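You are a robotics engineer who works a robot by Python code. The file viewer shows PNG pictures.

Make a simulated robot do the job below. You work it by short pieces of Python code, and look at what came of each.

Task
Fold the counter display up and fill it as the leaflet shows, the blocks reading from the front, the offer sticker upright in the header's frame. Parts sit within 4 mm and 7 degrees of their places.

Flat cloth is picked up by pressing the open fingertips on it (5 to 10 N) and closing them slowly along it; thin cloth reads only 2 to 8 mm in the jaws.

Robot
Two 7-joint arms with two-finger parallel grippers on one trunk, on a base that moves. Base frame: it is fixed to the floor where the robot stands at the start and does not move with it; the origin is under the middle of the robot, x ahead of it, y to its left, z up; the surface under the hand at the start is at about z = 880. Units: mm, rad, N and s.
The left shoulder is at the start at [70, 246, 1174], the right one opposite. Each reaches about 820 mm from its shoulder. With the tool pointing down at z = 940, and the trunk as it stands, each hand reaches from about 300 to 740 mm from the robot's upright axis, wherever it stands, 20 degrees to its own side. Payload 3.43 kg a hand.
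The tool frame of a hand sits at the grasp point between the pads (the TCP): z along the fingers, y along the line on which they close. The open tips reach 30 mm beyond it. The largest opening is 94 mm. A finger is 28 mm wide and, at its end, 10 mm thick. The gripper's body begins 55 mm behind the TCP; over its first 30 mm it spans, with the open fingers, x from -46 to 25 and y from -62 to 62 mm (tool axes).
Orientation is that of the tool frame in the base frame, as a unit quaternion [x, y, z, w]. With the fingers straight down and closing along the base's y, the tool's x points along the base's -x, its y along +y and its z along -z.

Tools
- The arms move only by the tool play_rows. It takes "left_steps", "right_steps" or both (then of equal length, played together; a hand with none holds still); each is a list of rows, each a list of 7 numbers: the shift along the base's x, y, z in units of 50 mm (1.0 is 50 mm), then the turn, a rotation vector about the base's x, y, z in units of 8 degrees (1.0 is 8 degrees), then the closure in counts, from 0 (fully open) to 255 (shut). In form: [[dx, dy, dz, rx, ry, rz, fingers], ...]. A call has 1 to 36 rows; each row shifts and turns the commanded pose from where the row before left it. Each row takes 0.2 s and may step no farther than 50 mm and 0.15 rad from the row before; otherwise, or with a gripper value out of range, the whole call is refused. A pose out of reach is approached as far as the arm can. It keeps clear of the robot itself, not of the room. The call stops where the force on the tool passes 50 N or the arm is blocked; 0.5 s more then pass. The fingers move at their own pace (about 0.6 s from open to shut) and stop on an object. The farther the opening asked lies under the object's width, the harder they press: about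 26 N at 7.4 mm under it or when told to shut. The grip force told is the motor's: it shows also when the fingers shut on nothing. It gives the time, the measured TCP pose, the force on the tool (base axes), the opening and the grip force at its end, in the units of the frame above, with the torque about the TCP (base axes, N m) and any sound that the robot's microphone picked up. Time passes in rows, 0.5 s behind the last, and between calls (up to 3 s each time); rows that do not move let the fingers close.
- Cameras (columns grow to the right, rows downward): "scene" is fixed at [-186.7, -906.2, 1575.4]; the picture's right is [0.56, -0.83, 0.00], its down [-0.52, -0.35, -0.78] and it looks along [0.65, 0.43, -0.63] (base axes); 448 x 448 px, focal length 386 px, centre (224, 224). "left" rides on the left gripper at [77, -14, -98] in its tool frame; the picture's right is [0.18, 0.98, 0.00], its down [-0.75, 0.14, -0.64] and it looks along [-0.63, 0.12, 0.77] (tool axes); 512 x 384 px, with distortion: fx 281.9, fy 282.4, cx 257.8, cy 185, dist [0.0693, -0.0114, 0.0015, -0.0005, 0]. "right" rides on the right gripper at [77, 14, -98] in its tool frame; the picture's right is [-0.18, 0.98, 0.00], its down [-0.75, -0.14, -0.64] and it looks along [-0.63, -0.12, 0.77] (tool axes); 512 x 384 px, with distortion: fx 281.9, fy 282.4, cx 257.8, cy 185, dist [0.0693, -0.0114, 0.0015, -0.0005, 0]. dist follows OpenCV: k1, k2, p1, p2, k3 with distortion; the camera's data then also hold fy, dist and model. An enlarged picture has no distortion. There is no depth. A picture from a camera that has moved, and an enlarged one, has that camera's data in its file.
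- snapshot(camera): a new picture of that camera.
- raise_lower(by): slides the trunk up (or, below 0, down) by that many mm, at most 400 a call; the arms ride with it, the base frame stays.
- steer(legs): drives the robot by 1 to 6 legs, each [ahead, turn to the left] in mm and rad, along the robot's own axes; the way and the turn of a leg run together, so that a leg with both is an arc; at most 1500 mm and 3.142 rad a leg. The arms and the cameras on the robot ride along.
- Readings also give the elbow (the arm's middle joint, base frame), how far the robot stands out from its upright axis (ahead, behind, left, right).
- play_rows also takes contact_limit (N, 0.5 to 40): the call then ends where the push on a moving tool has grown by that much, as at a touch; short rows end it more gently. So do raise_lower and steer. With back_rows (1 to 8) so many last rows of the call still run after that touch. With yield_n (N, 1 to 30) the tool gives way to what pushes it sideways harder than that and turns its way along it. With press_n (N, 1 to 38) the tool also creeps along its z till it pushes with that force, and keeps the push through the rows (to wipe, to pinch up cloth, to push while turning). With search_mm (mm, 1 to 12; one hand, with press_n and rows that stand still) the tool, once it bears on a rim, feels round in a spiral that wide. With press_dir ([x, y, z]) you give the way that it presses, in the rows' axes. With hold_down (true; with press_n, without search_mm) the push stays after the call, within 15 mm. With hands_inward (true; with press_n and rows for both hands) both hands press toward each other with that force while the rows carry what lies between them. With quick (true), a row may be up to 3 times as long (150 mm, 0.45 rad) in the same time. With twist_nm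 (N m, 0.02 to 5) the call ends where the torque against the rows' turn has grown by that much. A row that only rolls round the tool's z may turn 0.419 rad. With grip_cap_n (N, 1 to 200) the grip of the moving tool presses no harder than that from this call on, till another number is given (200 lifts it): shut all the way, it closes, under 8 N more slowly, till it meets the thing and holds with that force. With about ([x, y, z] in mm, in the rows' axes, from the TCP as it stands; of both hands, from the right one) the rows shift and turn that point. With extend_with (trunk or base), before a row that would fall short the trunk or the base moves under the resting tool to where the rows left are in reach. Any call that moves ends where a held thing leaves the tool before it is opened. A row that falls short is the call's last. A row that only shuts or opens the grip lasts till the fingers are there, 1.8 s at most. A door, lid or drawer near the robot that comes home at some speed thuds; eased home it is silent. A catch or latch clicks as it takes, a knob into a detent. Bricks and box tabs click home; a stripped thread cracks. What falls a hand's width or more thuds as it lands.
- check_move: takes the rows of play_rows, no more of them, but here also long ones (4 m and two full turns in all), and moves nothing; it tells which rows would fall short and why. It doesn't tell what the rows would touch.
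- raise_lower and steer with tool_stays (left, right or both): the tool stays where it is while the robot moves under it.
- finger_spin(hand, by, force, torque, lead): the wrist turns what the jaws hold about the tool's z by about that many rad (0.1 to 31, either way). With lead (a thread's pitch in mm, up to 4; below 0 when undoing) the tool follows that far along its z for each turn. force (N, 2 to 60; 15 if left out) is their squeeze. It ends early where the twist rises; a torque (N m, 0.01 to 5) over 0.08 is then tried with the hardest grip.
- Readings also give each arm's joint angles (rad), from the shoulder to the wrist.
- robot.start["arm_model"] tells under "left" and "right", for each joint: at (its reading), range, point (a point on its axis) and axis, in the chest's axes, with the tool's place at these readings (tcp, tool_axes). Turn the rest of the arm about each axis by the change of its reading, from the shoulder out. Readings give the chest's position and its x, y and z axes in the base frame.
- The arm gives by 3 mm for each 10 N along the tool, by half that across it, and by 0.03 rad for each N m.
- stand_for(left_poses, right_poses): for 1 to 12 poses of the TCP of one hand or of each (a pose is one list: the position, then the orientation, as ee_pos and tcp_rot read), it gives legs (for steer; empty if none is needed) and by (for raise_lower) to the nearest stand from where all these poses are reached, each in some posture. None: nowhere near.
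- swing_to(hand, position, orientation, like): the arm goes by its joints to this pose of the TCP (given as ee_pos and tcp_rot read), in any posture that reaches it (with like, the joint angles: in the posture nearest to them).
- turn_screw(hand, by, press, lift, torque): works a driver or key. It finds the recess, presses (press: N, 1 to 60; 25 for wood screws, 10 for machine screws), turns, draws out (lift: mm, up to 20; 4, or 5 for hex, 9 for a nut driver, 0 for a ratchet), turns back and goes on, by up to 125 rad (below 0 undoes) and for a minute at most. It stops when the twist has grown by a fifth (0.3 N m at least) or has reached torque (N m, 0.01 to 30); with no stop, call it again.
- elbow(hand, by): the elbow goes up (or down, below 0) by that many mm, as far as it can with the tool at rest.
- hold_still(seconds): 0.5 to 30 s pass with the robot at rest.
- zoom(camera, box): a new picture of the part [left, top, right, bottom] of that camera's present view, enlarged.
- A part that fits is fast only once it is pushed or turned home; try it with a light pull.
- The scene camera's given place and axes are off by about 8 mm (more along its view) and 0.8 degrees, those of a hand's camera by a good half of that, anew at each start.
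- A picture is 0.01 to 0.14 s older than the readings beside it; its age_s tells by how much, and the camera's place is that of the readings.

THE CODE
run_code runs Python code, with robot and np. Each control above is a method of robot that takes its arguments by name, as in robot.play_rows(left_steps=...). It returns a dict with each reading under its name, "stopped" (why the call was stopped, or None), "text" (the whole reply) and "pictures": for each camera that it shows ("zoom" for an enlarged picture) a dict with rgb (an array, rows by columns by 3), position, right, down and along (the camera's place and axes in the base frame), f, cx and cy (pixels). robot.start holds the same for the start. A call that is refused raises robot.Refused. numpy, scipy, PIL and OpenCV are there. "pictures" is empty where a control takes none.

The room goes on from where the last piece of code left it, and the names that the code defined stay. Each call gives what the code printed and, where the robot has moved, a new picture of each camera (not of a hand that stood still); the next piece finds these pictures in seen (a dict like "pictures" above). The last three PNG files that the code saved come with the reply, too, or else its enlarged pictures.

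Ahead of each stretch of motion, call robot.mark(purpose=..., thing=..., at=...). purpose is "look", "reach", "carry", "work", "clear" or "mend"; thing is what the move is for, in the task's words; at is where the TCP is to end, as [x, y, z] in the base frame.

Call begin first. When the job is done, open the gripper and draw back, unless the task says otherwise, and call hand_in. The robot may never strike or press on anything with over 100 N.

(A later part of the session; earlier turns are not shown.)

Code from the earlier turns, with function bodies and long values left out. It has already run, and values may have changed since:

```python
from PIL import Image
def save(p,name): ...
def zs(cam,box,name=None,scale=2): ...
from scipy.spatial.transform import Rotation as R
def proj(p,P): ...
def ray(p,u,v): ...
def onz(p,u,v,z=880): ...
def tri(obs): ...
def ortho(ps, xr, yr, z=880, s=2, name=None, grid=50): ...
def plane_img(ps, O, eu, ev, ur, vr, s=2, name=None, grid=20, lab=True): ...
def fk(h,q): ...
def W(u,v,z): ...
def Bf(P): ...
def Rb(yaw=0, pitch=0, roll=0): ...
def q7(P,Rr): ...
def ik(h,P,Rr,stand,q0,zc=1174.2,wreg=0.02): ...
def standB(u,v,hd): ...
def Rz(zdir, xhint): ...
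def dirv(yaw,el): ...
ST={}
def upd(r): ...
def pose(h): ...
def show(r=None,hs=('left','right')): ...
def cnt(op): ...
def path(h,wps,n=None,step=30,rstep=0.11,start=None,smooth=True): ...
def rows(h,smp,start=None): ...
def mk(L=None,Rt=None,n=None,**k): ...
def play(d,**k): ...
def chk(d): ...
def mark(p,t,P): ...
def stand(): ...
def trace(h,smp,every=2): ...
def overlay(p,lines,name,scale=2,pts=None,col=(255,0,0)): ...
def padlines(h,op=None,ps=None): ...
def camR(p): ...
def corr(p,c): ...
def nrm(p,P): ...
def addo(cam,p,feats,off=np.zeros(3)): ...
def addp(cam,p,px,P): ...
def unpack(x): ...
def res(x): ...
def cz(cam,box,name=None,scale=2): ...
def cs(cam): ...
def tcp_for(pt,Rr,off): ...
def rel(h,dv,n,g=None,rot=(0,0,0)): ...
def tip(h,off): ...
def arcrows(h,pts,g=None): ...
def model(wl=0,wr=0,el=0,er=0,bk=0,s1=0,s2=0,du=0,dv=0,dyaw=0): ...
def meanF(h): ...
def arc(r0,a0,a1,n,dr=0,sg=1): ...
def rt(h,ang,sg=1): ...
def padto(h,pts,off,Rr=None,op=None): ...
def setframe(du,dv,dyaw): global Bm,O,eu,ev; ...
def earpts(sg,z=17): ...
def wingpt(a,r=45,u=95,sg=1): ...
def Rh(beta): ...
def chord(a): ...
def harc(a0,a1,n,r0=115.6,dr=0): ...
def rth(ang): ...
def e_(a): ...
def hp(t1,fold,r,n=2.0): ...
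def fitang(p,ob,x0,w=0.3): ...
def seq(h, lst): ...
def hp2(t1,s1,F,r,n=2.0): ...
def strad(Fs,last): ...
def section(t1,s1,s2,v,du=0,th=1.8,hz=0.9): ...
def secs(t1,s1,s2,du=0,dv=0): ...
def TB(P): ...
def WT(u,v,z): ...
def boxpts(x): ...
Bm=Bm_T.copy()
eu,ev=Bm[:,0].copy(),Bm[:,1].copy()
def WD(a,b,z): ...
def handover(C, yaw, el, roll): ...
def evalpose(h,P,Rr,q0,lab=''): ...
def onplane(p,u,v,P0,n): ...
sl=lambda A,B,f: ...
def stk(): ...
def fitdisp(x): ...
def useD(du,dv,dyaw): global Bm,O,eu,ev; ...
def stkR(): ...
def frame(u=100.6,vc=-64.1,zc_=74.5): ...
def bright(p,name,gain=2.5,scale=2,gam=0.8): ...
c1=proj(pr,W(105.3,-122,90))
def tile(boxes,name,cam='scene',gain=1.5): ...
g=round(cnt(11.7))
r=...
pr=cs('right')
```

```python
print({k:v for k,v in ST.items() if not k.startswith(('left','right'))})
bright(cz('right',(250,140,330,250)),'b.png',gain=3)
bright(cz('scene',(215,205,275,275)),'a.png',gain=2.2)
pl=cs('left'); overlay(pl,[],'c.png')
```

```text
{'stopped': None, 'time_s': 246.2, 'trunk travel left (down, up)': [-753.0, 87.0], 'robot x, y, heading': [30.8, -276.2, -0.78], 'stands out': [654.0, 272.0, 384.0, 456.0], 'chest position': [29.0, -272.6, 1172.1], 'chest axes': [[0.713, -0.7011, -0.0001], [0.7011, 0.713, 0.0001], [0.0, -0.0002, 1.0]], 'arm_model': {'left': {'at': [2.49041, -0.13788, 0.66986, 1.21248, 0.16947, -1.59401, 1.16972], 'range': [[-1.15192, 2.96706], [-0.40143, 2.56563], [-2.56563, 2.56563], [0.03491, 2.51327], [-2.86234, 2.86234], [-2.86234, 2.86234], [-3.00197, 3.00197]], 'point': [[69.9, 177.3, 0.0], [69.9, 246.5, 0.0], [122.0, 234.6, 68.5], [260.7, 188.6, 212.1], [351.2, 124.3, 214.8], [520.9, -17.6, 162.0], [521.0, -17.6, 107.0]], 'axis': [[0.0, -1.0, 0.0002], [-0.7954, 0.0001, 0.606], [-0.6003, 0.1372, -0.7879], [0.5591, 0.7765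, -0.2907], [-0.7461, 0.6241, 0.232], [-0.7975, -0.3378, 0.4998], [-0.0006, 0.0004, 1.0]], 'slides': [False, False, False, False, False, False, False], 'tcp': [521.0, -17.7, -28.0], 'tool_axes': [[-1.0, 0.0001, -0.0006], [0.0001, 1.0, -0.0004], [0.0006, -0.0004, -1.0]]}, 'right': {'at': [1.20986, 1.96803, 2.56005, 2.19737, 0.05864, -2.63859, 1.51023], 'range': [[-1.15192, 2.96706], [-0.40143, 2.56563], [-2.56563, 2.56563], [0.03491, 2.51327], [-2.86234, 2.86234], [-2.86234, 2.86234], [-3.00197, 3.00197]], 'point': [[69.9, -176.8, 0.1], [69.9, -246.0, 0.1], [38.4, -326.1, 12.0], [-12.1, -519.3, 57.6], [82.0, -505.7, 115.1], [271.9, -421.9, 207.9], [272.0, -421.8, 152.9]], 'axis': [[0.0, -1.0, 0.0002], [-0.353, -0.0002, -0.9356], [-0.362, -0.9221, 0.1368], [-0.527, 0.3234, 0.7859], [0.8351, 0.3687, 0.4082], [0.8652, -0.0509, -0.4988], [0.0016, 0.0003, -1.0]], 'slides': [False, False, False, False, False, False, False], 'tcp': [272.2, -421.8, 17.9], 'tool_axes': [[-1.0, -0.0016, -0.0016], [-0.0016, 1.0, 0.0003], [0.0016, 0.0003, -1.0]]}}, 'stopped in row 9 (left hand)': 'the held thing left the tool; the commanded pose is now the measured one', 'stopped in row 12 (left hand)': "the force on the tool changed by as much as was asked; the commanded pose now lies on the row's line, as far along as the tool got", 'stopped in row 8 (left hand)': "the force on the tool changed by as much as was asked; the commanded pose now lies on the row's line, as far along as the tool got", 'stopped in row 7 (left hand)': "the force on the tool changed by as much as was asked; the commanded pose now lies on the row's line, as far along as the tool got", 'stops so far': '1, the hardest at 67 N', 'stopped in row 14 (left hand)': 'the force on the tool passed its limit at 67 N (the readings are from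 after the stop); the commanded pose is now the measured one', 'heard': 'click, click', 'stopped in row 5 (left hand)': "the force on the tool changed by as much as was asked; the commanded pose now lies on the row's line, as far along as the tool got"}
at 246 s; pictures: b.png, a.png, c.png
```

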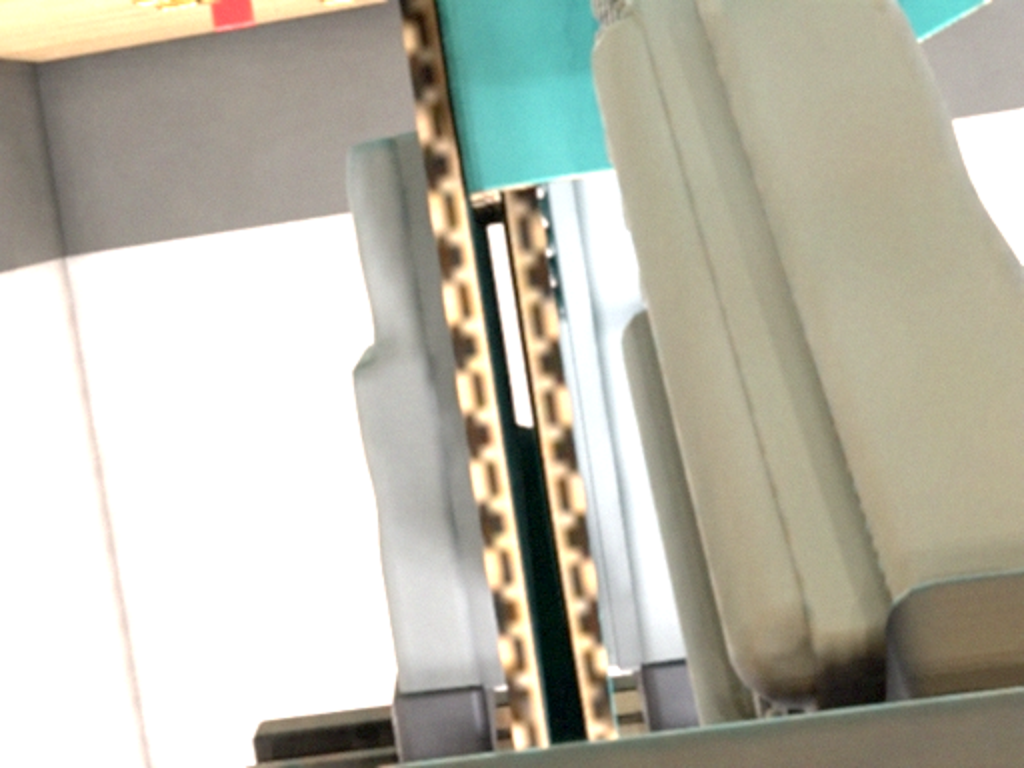

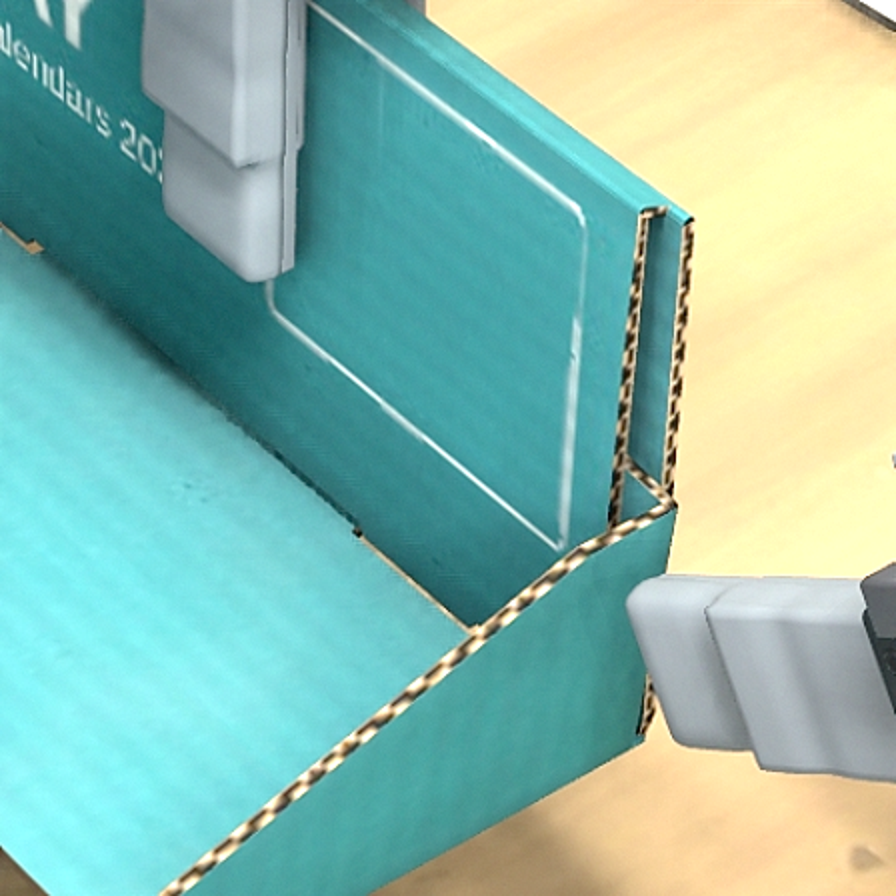

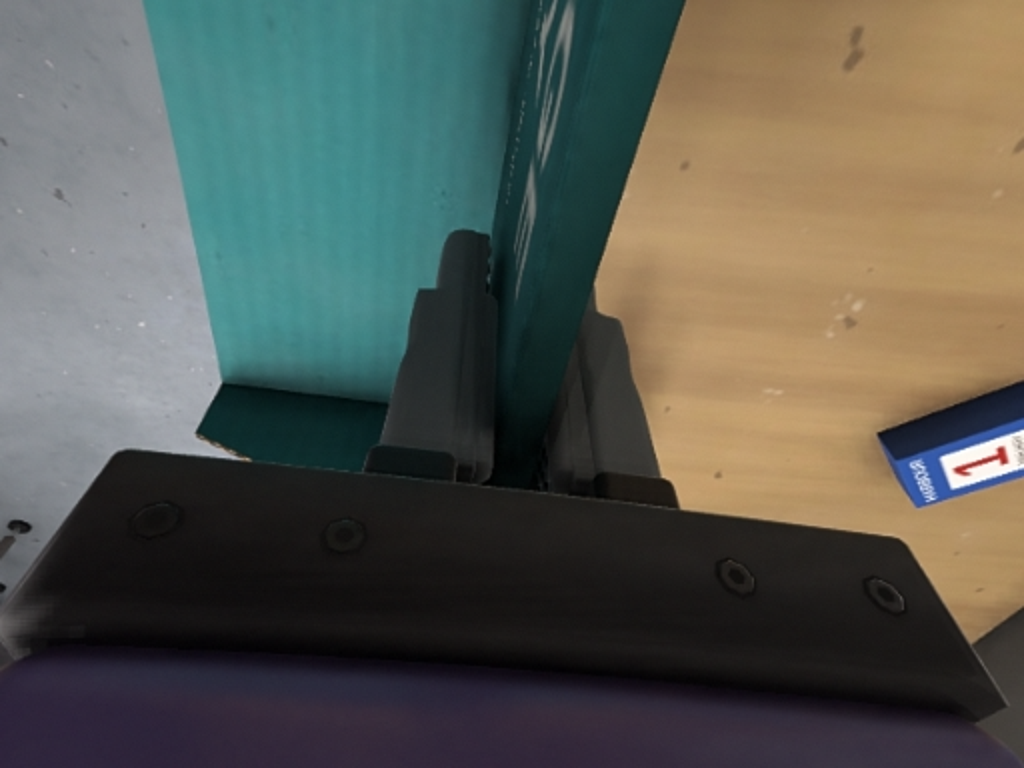

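```python
mark('mend','counter display',pose('left')[0]+np.array([0,0,100.]))
r=play(dict(left_steps=rel('left',(0,0,12),1,g=g)+rel('left',(0,0,76),3,g=g)+rel('left',(0,0,12),1,g=g))); print([l for l in r['text'].split('\n') if 'heard' in l])
h1=cz('scene',(140,140,310,310),'a.png')
pr=cs('right'); bright(pr,'b.png',gain=1.6)
pl=cs('left'); overlay(pl,[],'c.png')
```

```text
t 247.7 stopped: None | []
left uvz [102.3 -24.3 254.8] z [-0.003 -0.    -1.   ] x [-0.  1. -0.] F [0.2 0.2 0.3] T [-0.02  0.    0.05] op 13.8 g 6.2 q [ 2.65  0.33  0.76  1.8  -0.17 -1.48  0.14]
[]
at 248 s; pictures: scene, left, a.png, b.png, c.png
```

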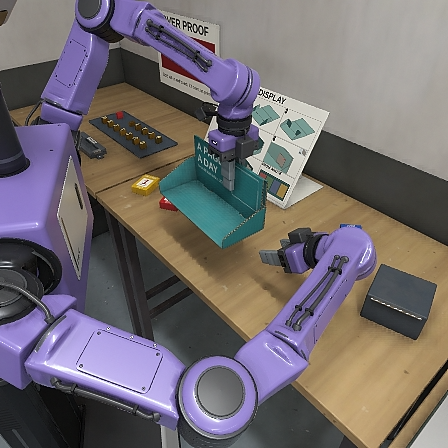

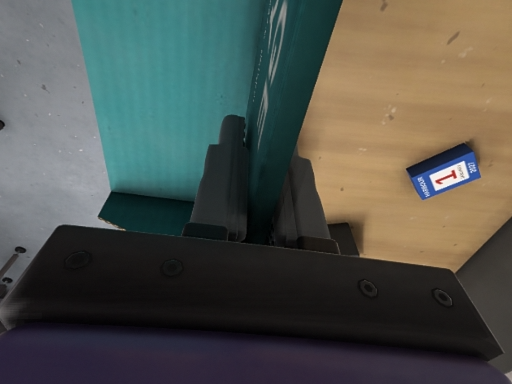

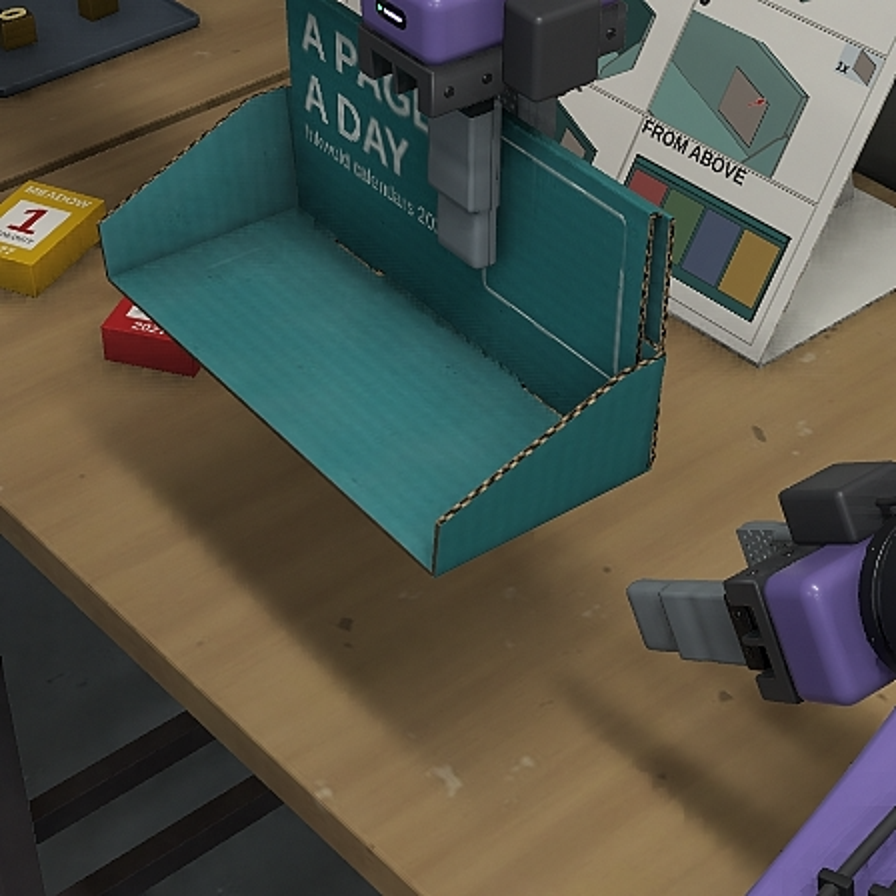

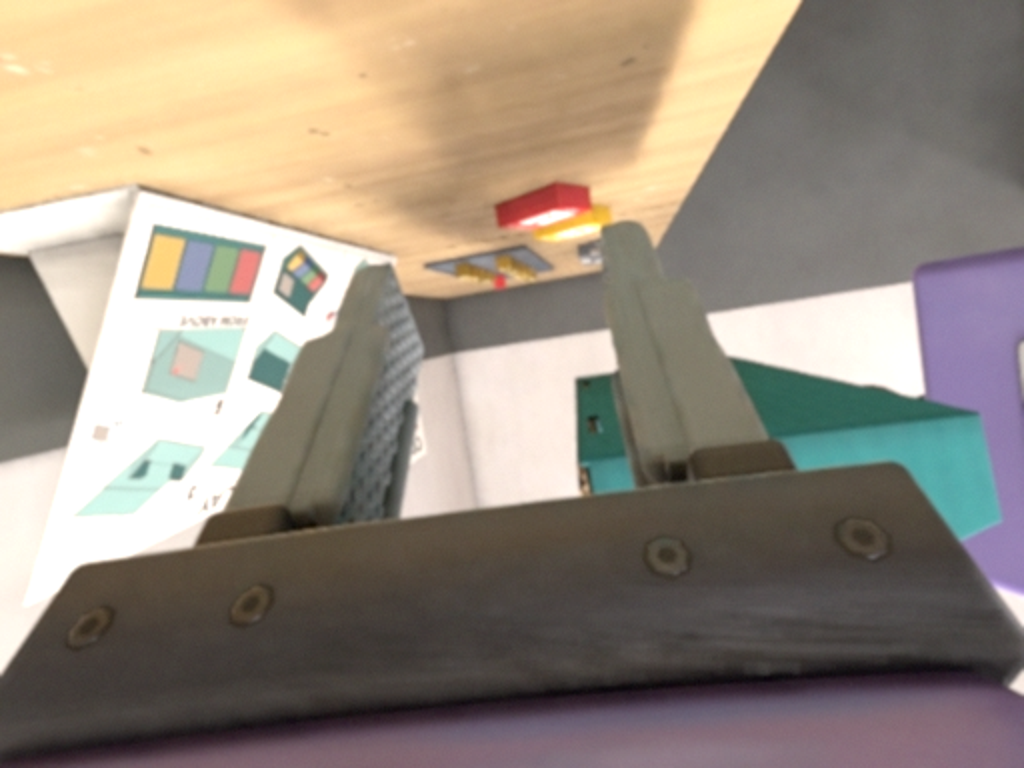

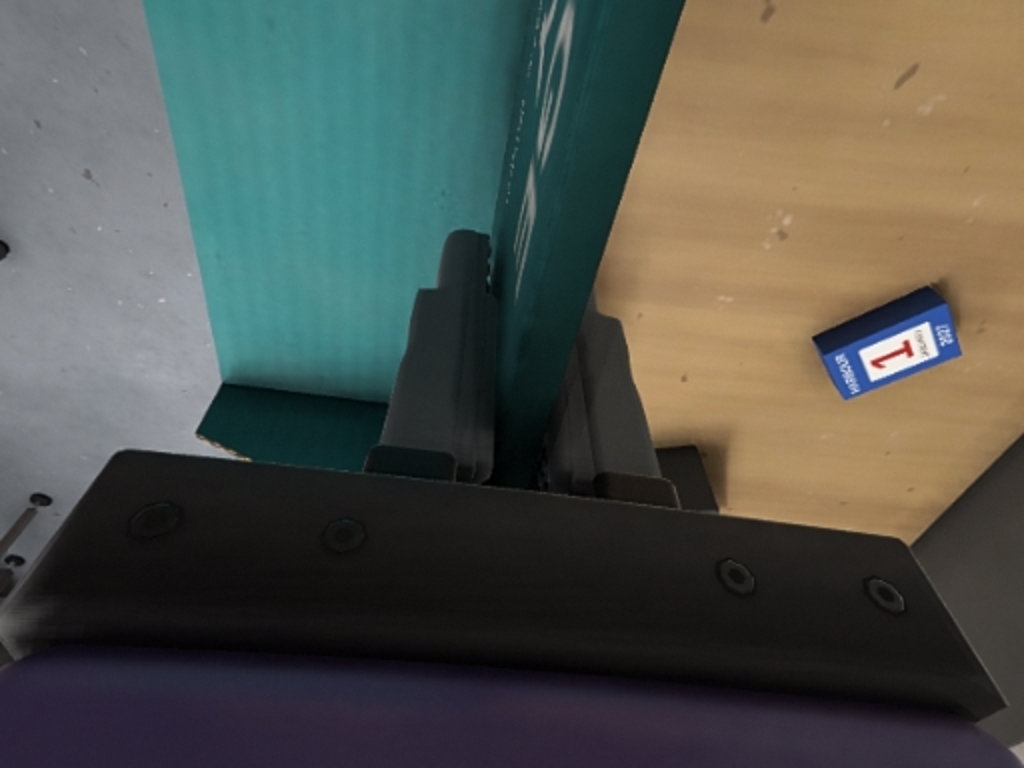

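```python
bright(cz('right',(270,170,340,250)),'a.png',gain=2.5)
bright(cz('left',(0,0,200,300)),'b.png',gain=1.2)
bright(cz('right',(320,0,512,170)),'c.png',gain=2.5)
```

```text
at 248 s; pictures: a.png, b.png, c.png
```

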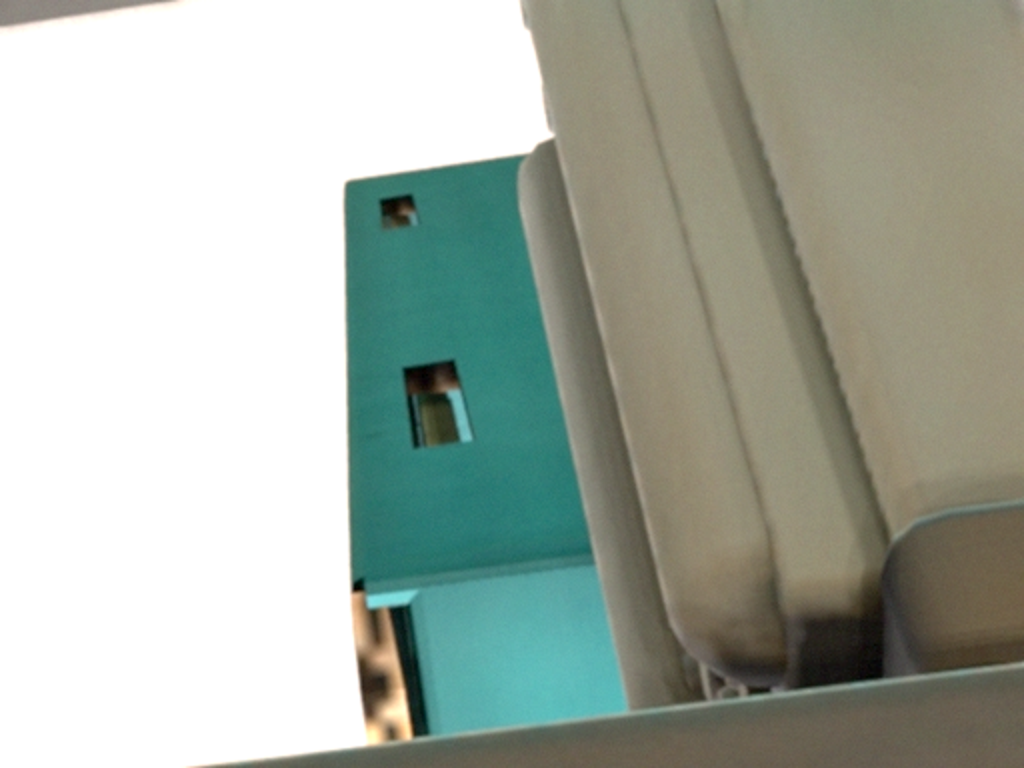

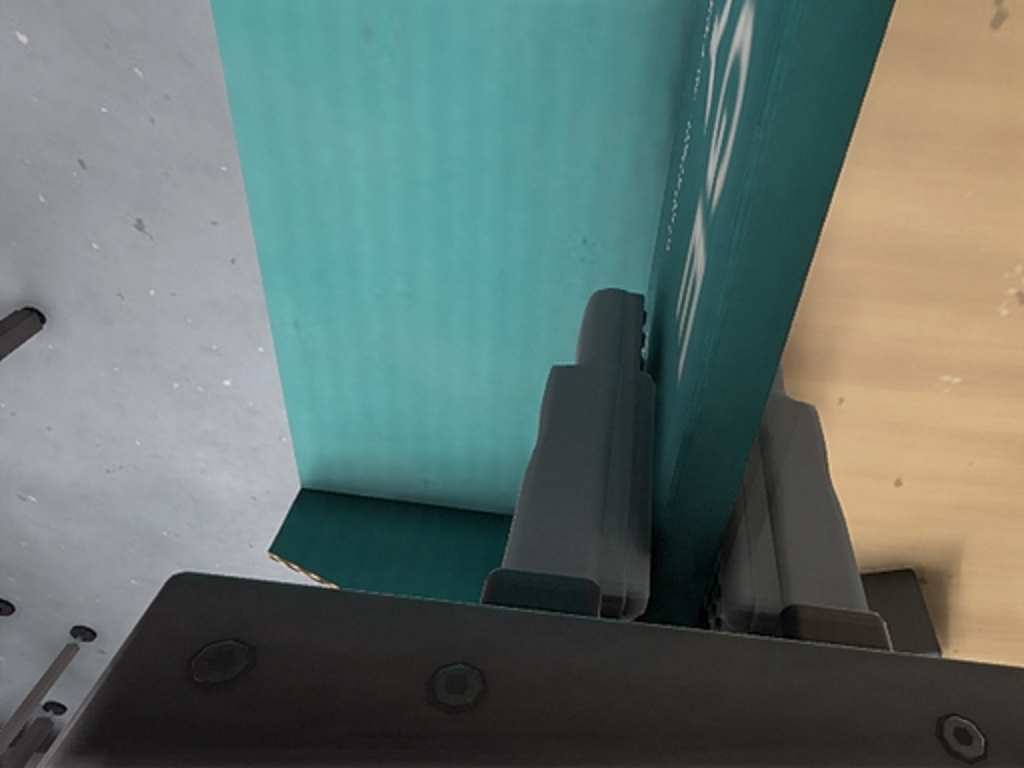

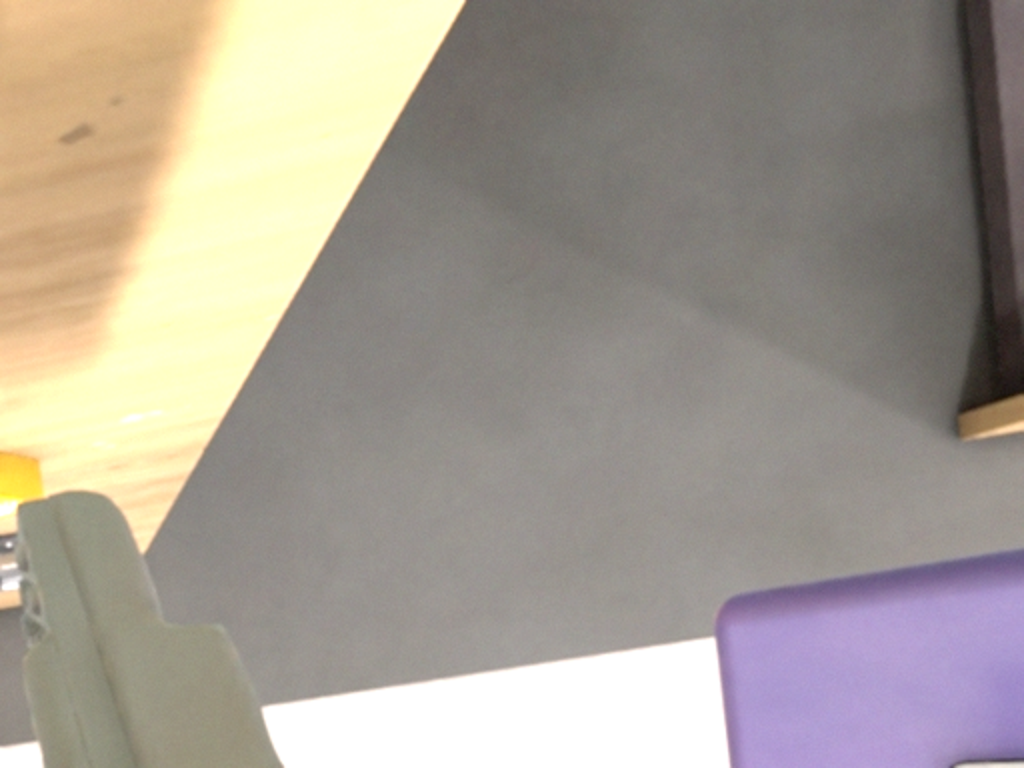

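```python
PL,RL=pose('left')
rel_l=Bf(PL)-np.array([-0.5+(102.3-104.9),-1.4,0])     # left TCP in the display's own frame
useD(8,0,0); DP=[8,0,0]
Pd=W(105.4,-22.8,92)
Rlk=Rz(dirv(90,30),(0,0,-1)); Plk=tcp_for((105.4+18+14,-150,108),Rlk,[0,0,30])
mark('mend','counter display',W(105.4,-22.8,86))
sL=path('left',[(W(105.4,-22.8,180),Rh(0),None),(Pd,Rh(0),None)],n=8); sR=path('right',[(Plk,Rlk,76)],n=5); sR+=[sR[-1]]*3
r=play(dict(left_steps=rows('left',sL),right_steps=rows('right',sR)))
r=play(dict(left_steps=rel('left',(0,0,-10),5,g=g)),contact_limit=2.5); print([l for l in r['text'].split('\n') if 'heard' in l])
pr=cs('right'); print(np.round(Bf(pr['position']),1)); c1=proj(pr,W(105.3,-122,90)); print(c1)
z1=cz('right',(c1[0]-45,c1[1]-60,c1[0]+45,c1[1]+60)); bright(z1,'c.png',gain=2); bright(z1,'b.png',gain=7)
m=model(wl=88,el=90,wr=88,er=90,bk=90,s1=90,s2=90)
hz=cz('scene',(160,180,290,310)); overlay(hz,[m[k] for k in('floor','back','head')],'a.png')
```

```text
t 249.8 stopped: None | []
left uvz [106.  -22.8  91.6] z [-0.002  0.001 -1.   ] x [0. 1. 0.] F [-0.4 -0.3 -0.5] T [-0.01 -0.01  0.01] op 13.8 g 6.4 q [ 2.4   0.24  0.62  1.9  -0.52 -1.    0.15]
right uvz [ 136.7 -176.2  123.4] z [-0.005  0.865 -0.502] x [-0.   -0.5  -0.86] F [-0.1 -0.   0.1] T [-0.01  0.02  0.01] op 75.9 g 0.2 q [ 1.31  0.38  1.83  1.   -0.24 -1.83 -0.96]
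t 251.5 stopped: stopped in row 5 (left hand): the force on the tool changed by as much as was asked; the commanded pose now lies on the row's line, as far along as the tool got | []
left uvz [106.6 -23.8  87.3] z [-0.002  0.001 -1.   ] x [0. 1. 0.] F [-0.9  0.3  0.3] T [-0.02  0.01 -0.02] op 13.8 g 6.5 q [ 2.38  0.23  0.61  1.9  -0.53 -0.98  0.14]
[]
[ 119.1 -297.3  101.5]
[300.76723962 109.16444498]
at 252 s; pictures: scene, right, left, c.png, b.png, a.png
```

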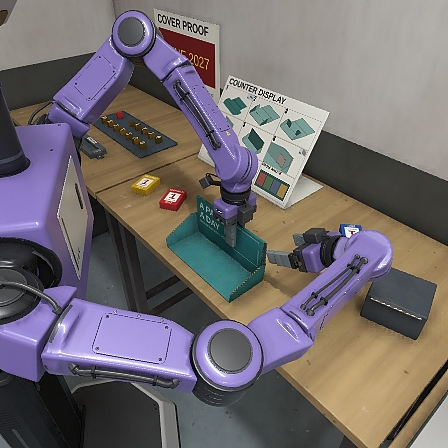

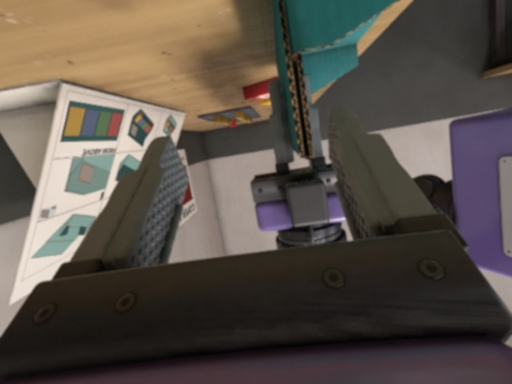

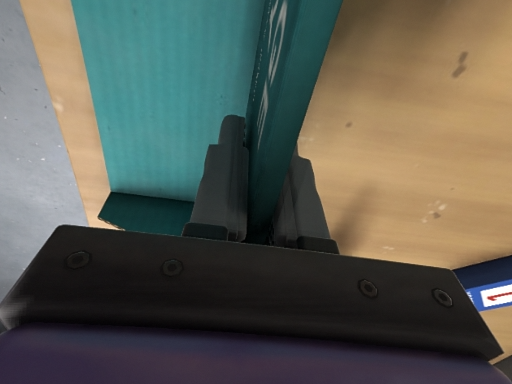

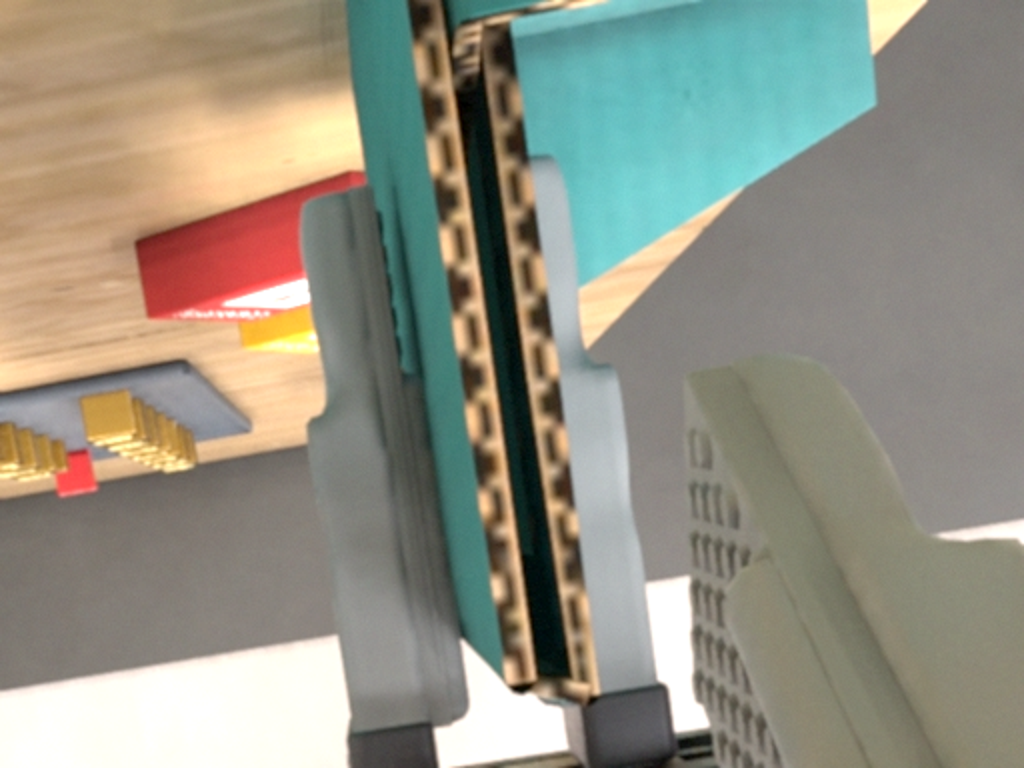

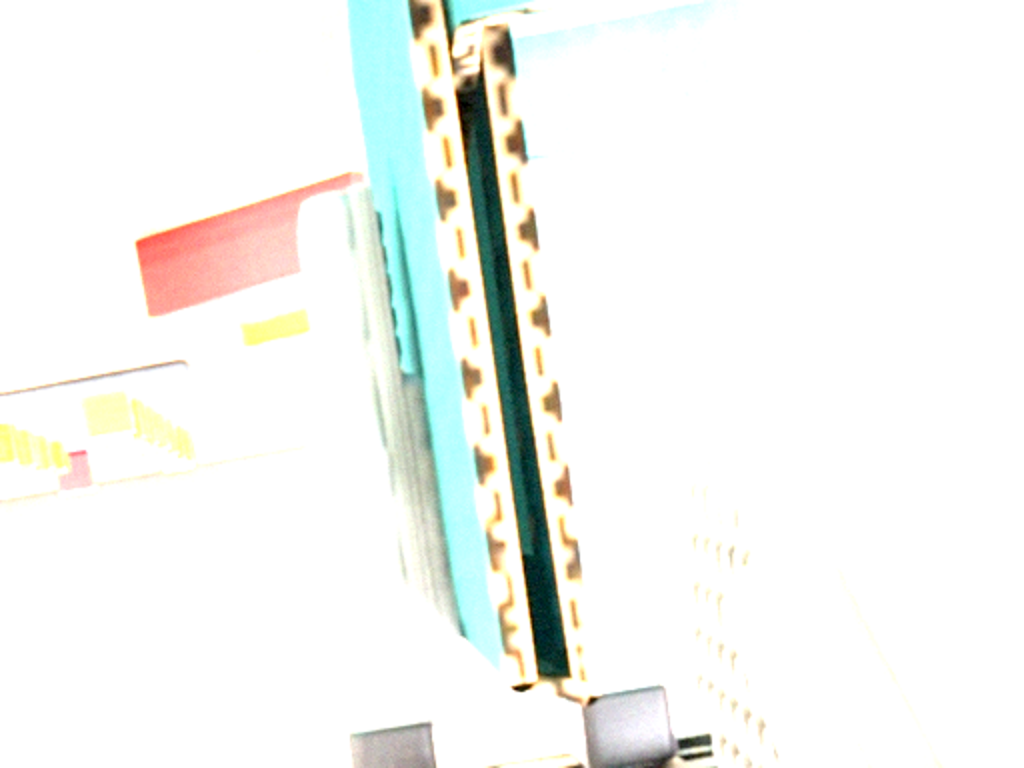

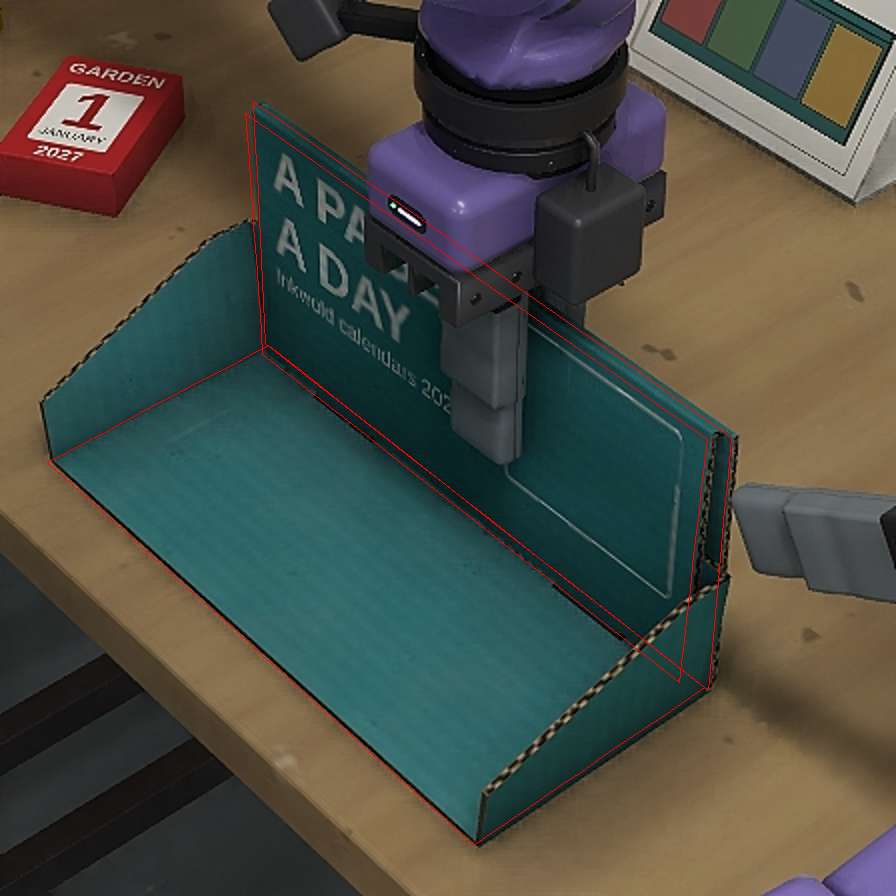

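```python
def avgz(cam,box,n=12):
    ps_=[cz(cam,box) for _ in range(n)]; p=dict(ps_[0]); p['rgb']=np.mean([np.asarray(q['rgb'],float) for q in ps_],0); return p
za=avgz('right',(285,120,320,165)); bright(za,'a.png',gain=10,gam=1)
zb=avgz('right',(278,45,313,100)); bright(zb,'b.png',gain=10,gam=1)
print(np.round(Bf(onplane(z1,533/2,552/2,W(104.8,0,0),eu)),1),np.round(Bf(onplane(z1,533/2,552/2,W(0,-105,0),ev)),1))
print('header inner edge',np.round(Bf(onplane(z1,552/2,552/2,W(0,-122,0),ev)),1),'outer',np.round(Bf(onplane(z1,579/2,552/2,W(0,-122,0),ev)),1),'top',np.round(Bf(onplane(z1,585/2,695/2,W(0,-122,0),ev)),1))
```

```text
[ 104.8 -112.5  106. ] [ 104.2 -105.   106.1]
header inner edge [ 103.8 -122.   106. ] outer [ 101.3 -122.   106.4] top [ 102.6 -122.   119.7]
at 252 s; pictures: a.png, b.png
```

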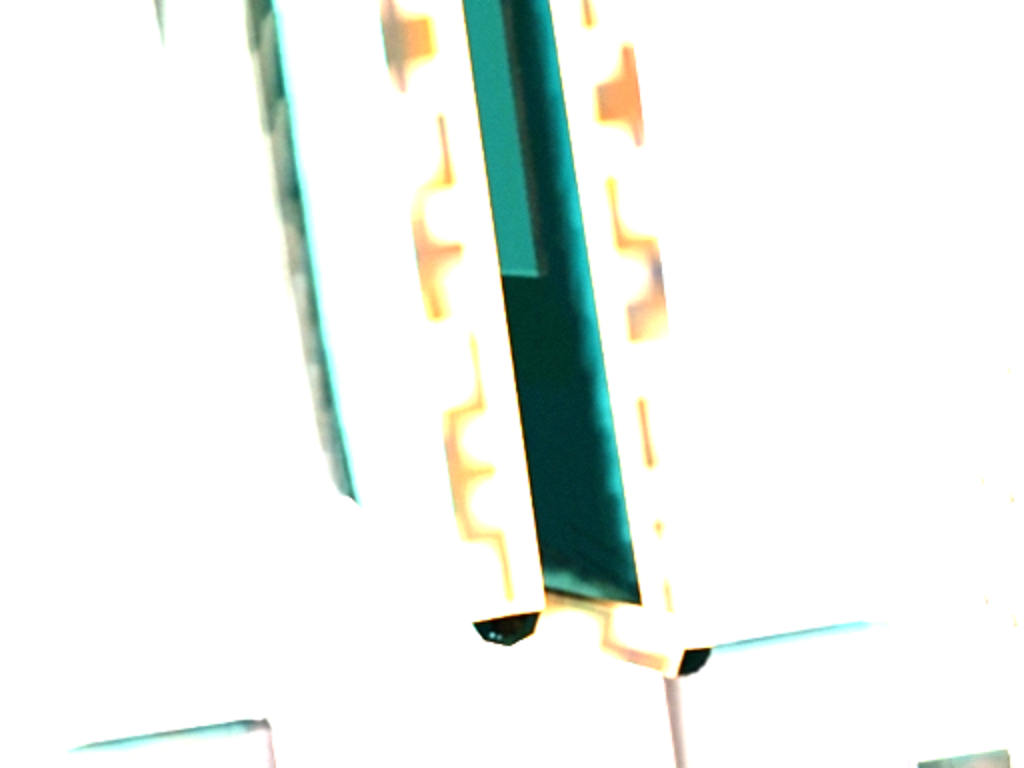

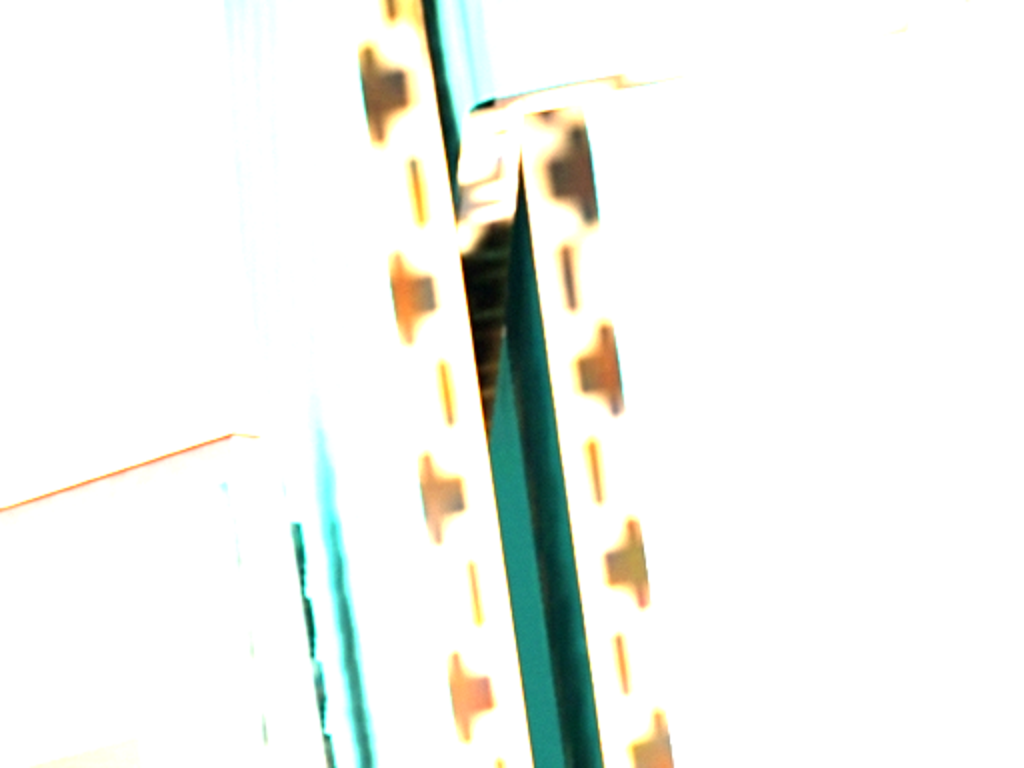

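```python
def Rflat(hd_,el): return Rz(dirv(hd_,el),(-np.sin(np.radians(hd_)),np.cos(np.radians(hd_)),0))
Rho=Rflat(28,30); Pho=tcp_for((13,-84,16),Rho,[0,0,30])
PR,RR=pose('right')
wR=[(tcp_for((100,-175,115),sl(RR,Rho,0.15),[0,0,30]),sl(RR,Rho,0.15),50),(tcp_for((25,-150,85),sl(RR,Rho,0.75),[0,0,30]),sl(RR,Rho,0.75),10),(tcp_for((8,-90,45),Rho,[0,0,30]),Rho,0),(Pho,Rho,0)]
sR=path('right',wR); trace('right',sR,3)
for a_,ra,g_ in sR:
    print(np.round(Bf(a_+ra.apply([0,0,30]))),np.round(Bf(a_+ra.apply([77,14,-98]))),np.round([Bf(a_+ra.apply([x,y,-55])) for x,y in((25,62),(25,-62),(-25,-62))]).tolist())
dR=dict(right_steps=rows('right',sR)); chk(dR)
def Redge(th,gam=30): return R.from_rotvec(Bm@np.array([0,np.radians(th),0]))*Rz(dirv(-90,gam),(0,0,-1))
def hpt(H,th,r,v,n=0):
    t=np.radians(th); return np.array([H[0]-r*np.sin(t)-n*np.cos(t),v,H[1]-r*np.cos(t)+n*np.sin(t)])
q=np.array(ST['left_joint angles'])
for th,H in((23,(127,118)),(50,(110,121)),(80,(104,122)),(105,(104,122))):
    q=evalpose('left',tcp_for(hpt(H,th,43,115),Redge(th),[0,0,30]),Redge(th),q,str(th))
```

```text
0 [ 123. -187.  125.] err 0.0 marg 0.76 [ 1.3   0.47  1.81  1.09 -0.21 -1.76 -0.91] elb [-220. -352.  227.] d 565
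3 [  88. -204.  127.] err 0.0 marg 0.82 [ 1.28  0.71  1.75  1.36 -0.18 -1.5  -0.78] elb [-278. -389.  228.] d 523
6 [  60. -205.  123.] err 0.0 marg 0.88 [ 1.26  0.9   1.68  1.61 -0.19 -1.2  -0.66] elb [-331. -409.  234.] d 477
9 [  35. -198.  116.] err 0.0 marg 0.68 [ 1.26  1.06  1.61  1.84 -0.23 -0.9  -0.53] elb [-377. -417.  243.] d 427
12 [  15. -186.  106.] err 0.0 marg 0.47 [ 1.3   1.18  1.5   2.04 -0.34 -0.58 -0.35] elb [-409. -419.  254.] d 378
15 [   4. -167.   95.] err 0.0 marg 0.30 [ 1.52  1.21  1.21  2.21 -0.56 -0.22 -0.03] elb [-414. -421.  276.] d 335
18 [  -9. -125.   79.] err 0.0 marg 0.14 [ 1.9   1.01  0.76  2.38 -0.43  0.28 -0.01] elb [-365. -418.  327.] d 291
21 [-10. -96.  31.] err 0.0 marg 0.16 [ 1.73  0.83  0.79  2.36 -0.44  0.59  0.02] elb [-312. -409.  306.] d 297
[ 124. -160.  111.] [  98. -308.  104.] [[57.0, -242.0, 133.0], [180.0, -251.0, 125.0], [185.0, -228.0, 169.0]]
[ 111. -169.  113.] [  73. -314.  103.] [[39.0, -246.0, 137.0], [161.0, -265.0, 120.0], [170.0, -244.0, 165.0]]
[ 101. -175.  115.] [  51. -316.  102.] [[25.0, -247.0, 140.0], [143.0, -274.0, 115.0], [157.0, -256.0, 160.0]]
[  93. -177.  115.] [  31. -313.  101.] [[13.0, -244.0, 143.0], [127.0, -279.0, 110.0], [145.0, -264.0, 154.0]]
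[  85. -178.  115.] [  12. -308.  100.] [[2.0, -240.0, 146.0], [110.0, -283.0, 104.0], [132.0, -270.0, 147.0]]
[  77. -179.  115.] [  -7. -302.  100.] [[-9.0, -234.0, 148.0], [93.0, -284.0, 98.0], [118.0, -275.0, 140.0]]
[  70. -178.  113.] [ -25. -294.  100.] [[-19.0, -229.0, 150.0], [76.0, -284.0, 92.0], [104.0, -279.0, 133.0]]
[  62. -177.  112.] [ -42. -284.  100.] [[-27.0, -222.0, 152.0], [59.0, -282.0, 86.0], [90.0, -281.0, 126.0]]
[  55. -176.  109.] [ -58. -274.  101.] [[-35.0, -215.0, 154.0], [41.0, -279.0, 81.0], [75.0, -282.0, 118.0]]
[  49. -174.  107.] [ -72. -262.  102.] [[-42.0, -207.0, 156.0], [25.0, -274.0, 76.0], [60.0, -281.0, 110.0]]
[  43. -171.  104.] [ -85. -249.  103.] [[-47.0, -199.0, 157.0], [9.0, -268.0, 71.0], [46.0, -279.0, 103.0]]
[  37. -167.  100.] [ -96. -235.  106.] [[-51.0, -191.0, 158.0], [-6.0, -260.0, 66.0], [31.0, -275.0, 95.0]]
[  33. -163.   97.] [-105. -221.  108.] [[-53.0, -182.0, 159.0], [-20.0, -251.0, 62.0], [18.0, -270.0, 88.0]]
[  29. -159.   93.] [-112. -206.  111.] [[-54.0, -173.0, 160.0], [-33.0, -241.0, 58.0], [5.0, -264.0, 81.0]]
[  26. -154.   88.] [-117. -190.  114.] [[-54.0, -164.0, 160.0], [-44.0, -229.0, 55.0], [-7.0, -256.0, 75.0]]
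[  25. -148.   84.] [-119. -174.  117.] [[-51.0, -155.0, 160.0], [-53.0, -216.0, 53.0], [-17.0, -247.0, 69.0]]
[  22. -138.   79.] [-121. -154.  121.] [[-50.0, -142.0, 160.0], [-63.0, -199.0, 51.0], [-29.0, -233.0, 64.0]]
[  18. -125.   73.] [-123. -130.  124.] [[-48.0, -126.0, 159.0], [-73.0, -177.0, 48.0], [-41.0, -214.0, 58.0]]
[  14. -110.   66.] [-124. -107.  125.] [[-47.0, -110.0, 156.0], [-82.0, -154.0, 45.0], [-53.0, -194.0, 52.0]]
[ 10. -98.  57.] [-123.  -86.  124.] [[-45.0, -96.0, 150.0], [-90.0, -133.0, 41.0], [-64.0, -175.0, 44.0]]
[  8. -90.  45.] [-120.  -71.  121.] [[-41.0, -88.0, 141.0], [-96.0, -117.0, 34.0], [-73.0, -161.0, 34.0]]
[ 13. -84.  16.] [-115.  -65.   92.] [[-36.0, -82.0, 112.0], [-91.0, -111.0, 5.0], [-68.0, -155.0, 5.0]]
22 rows: every row is in reach
23 left tcp [116. 141.  92.] err 0.0 marg 0.16 [ 2.81  0.85 -0.4   2.24  0.9  -0.87 -1.86] elb [ 30. 452. 455.] wr [153. 305. 180.]
50 left tcp [ 89. 141. 103.] err 0.0 marg 0.33 [ 2.62  0.68 -0.36  2.19  1.15 -1.28 -1.45] elb [ 54. 398. 469.] wr [161. 305. 164.]
80 left tcp [ 76. 141. 117.] err 0.0 marg 0.40 [ 2.48  0.72 -0.29  2.11  1.26 -1.6  -0.92] elb [ 75. 394. 443.] wr [170. 305. 134.]
105 left tcp [ 77. 141. 129.] err 0.0 marg 0.45 [ 2.38  0.82 -0.22  2.06  1.35 -1.78 -0.47] elb [ 85. 411. 412.] wr [169. 305. 105.]
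at 252 s; pictures: scene
```

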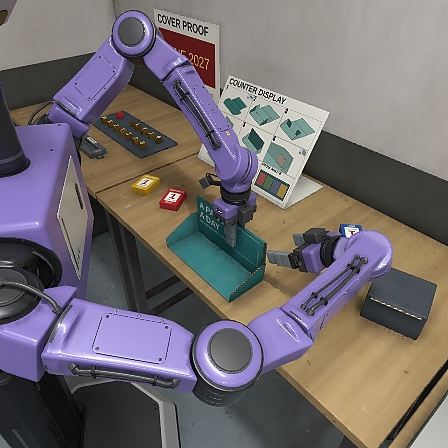

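```python
mark('mend','counter display floor',tcp_for((13,-84,10.7),Rho,[0,0,30]))
r=play(dR); print(tip('right',[0,0,30]))
hz=cz('scene',(160,180,290,330)); overlay(hz,[m['floor']],'a.png')
pr=cs('right'); overlay(pr,[m['floor']],'b.png')
```

```text
t 256.6 stopped: None | []
right uvz [-11.3 -98.3  30. ] z [ 0.766  0.404 -0.5  ] x [-0.47  0.88 -0.01] F [ 0.1 -0.3  0.3] T [ 0.01 -0.02  0.04] op 0.0 g 20.4 q [ 1.98  0.59  0.53  2.36 -0.73  0.73  0.46]
[ 11.7  -86.22  15.01]
at 257 s; pictures: scene, right, a.png, b.png
```

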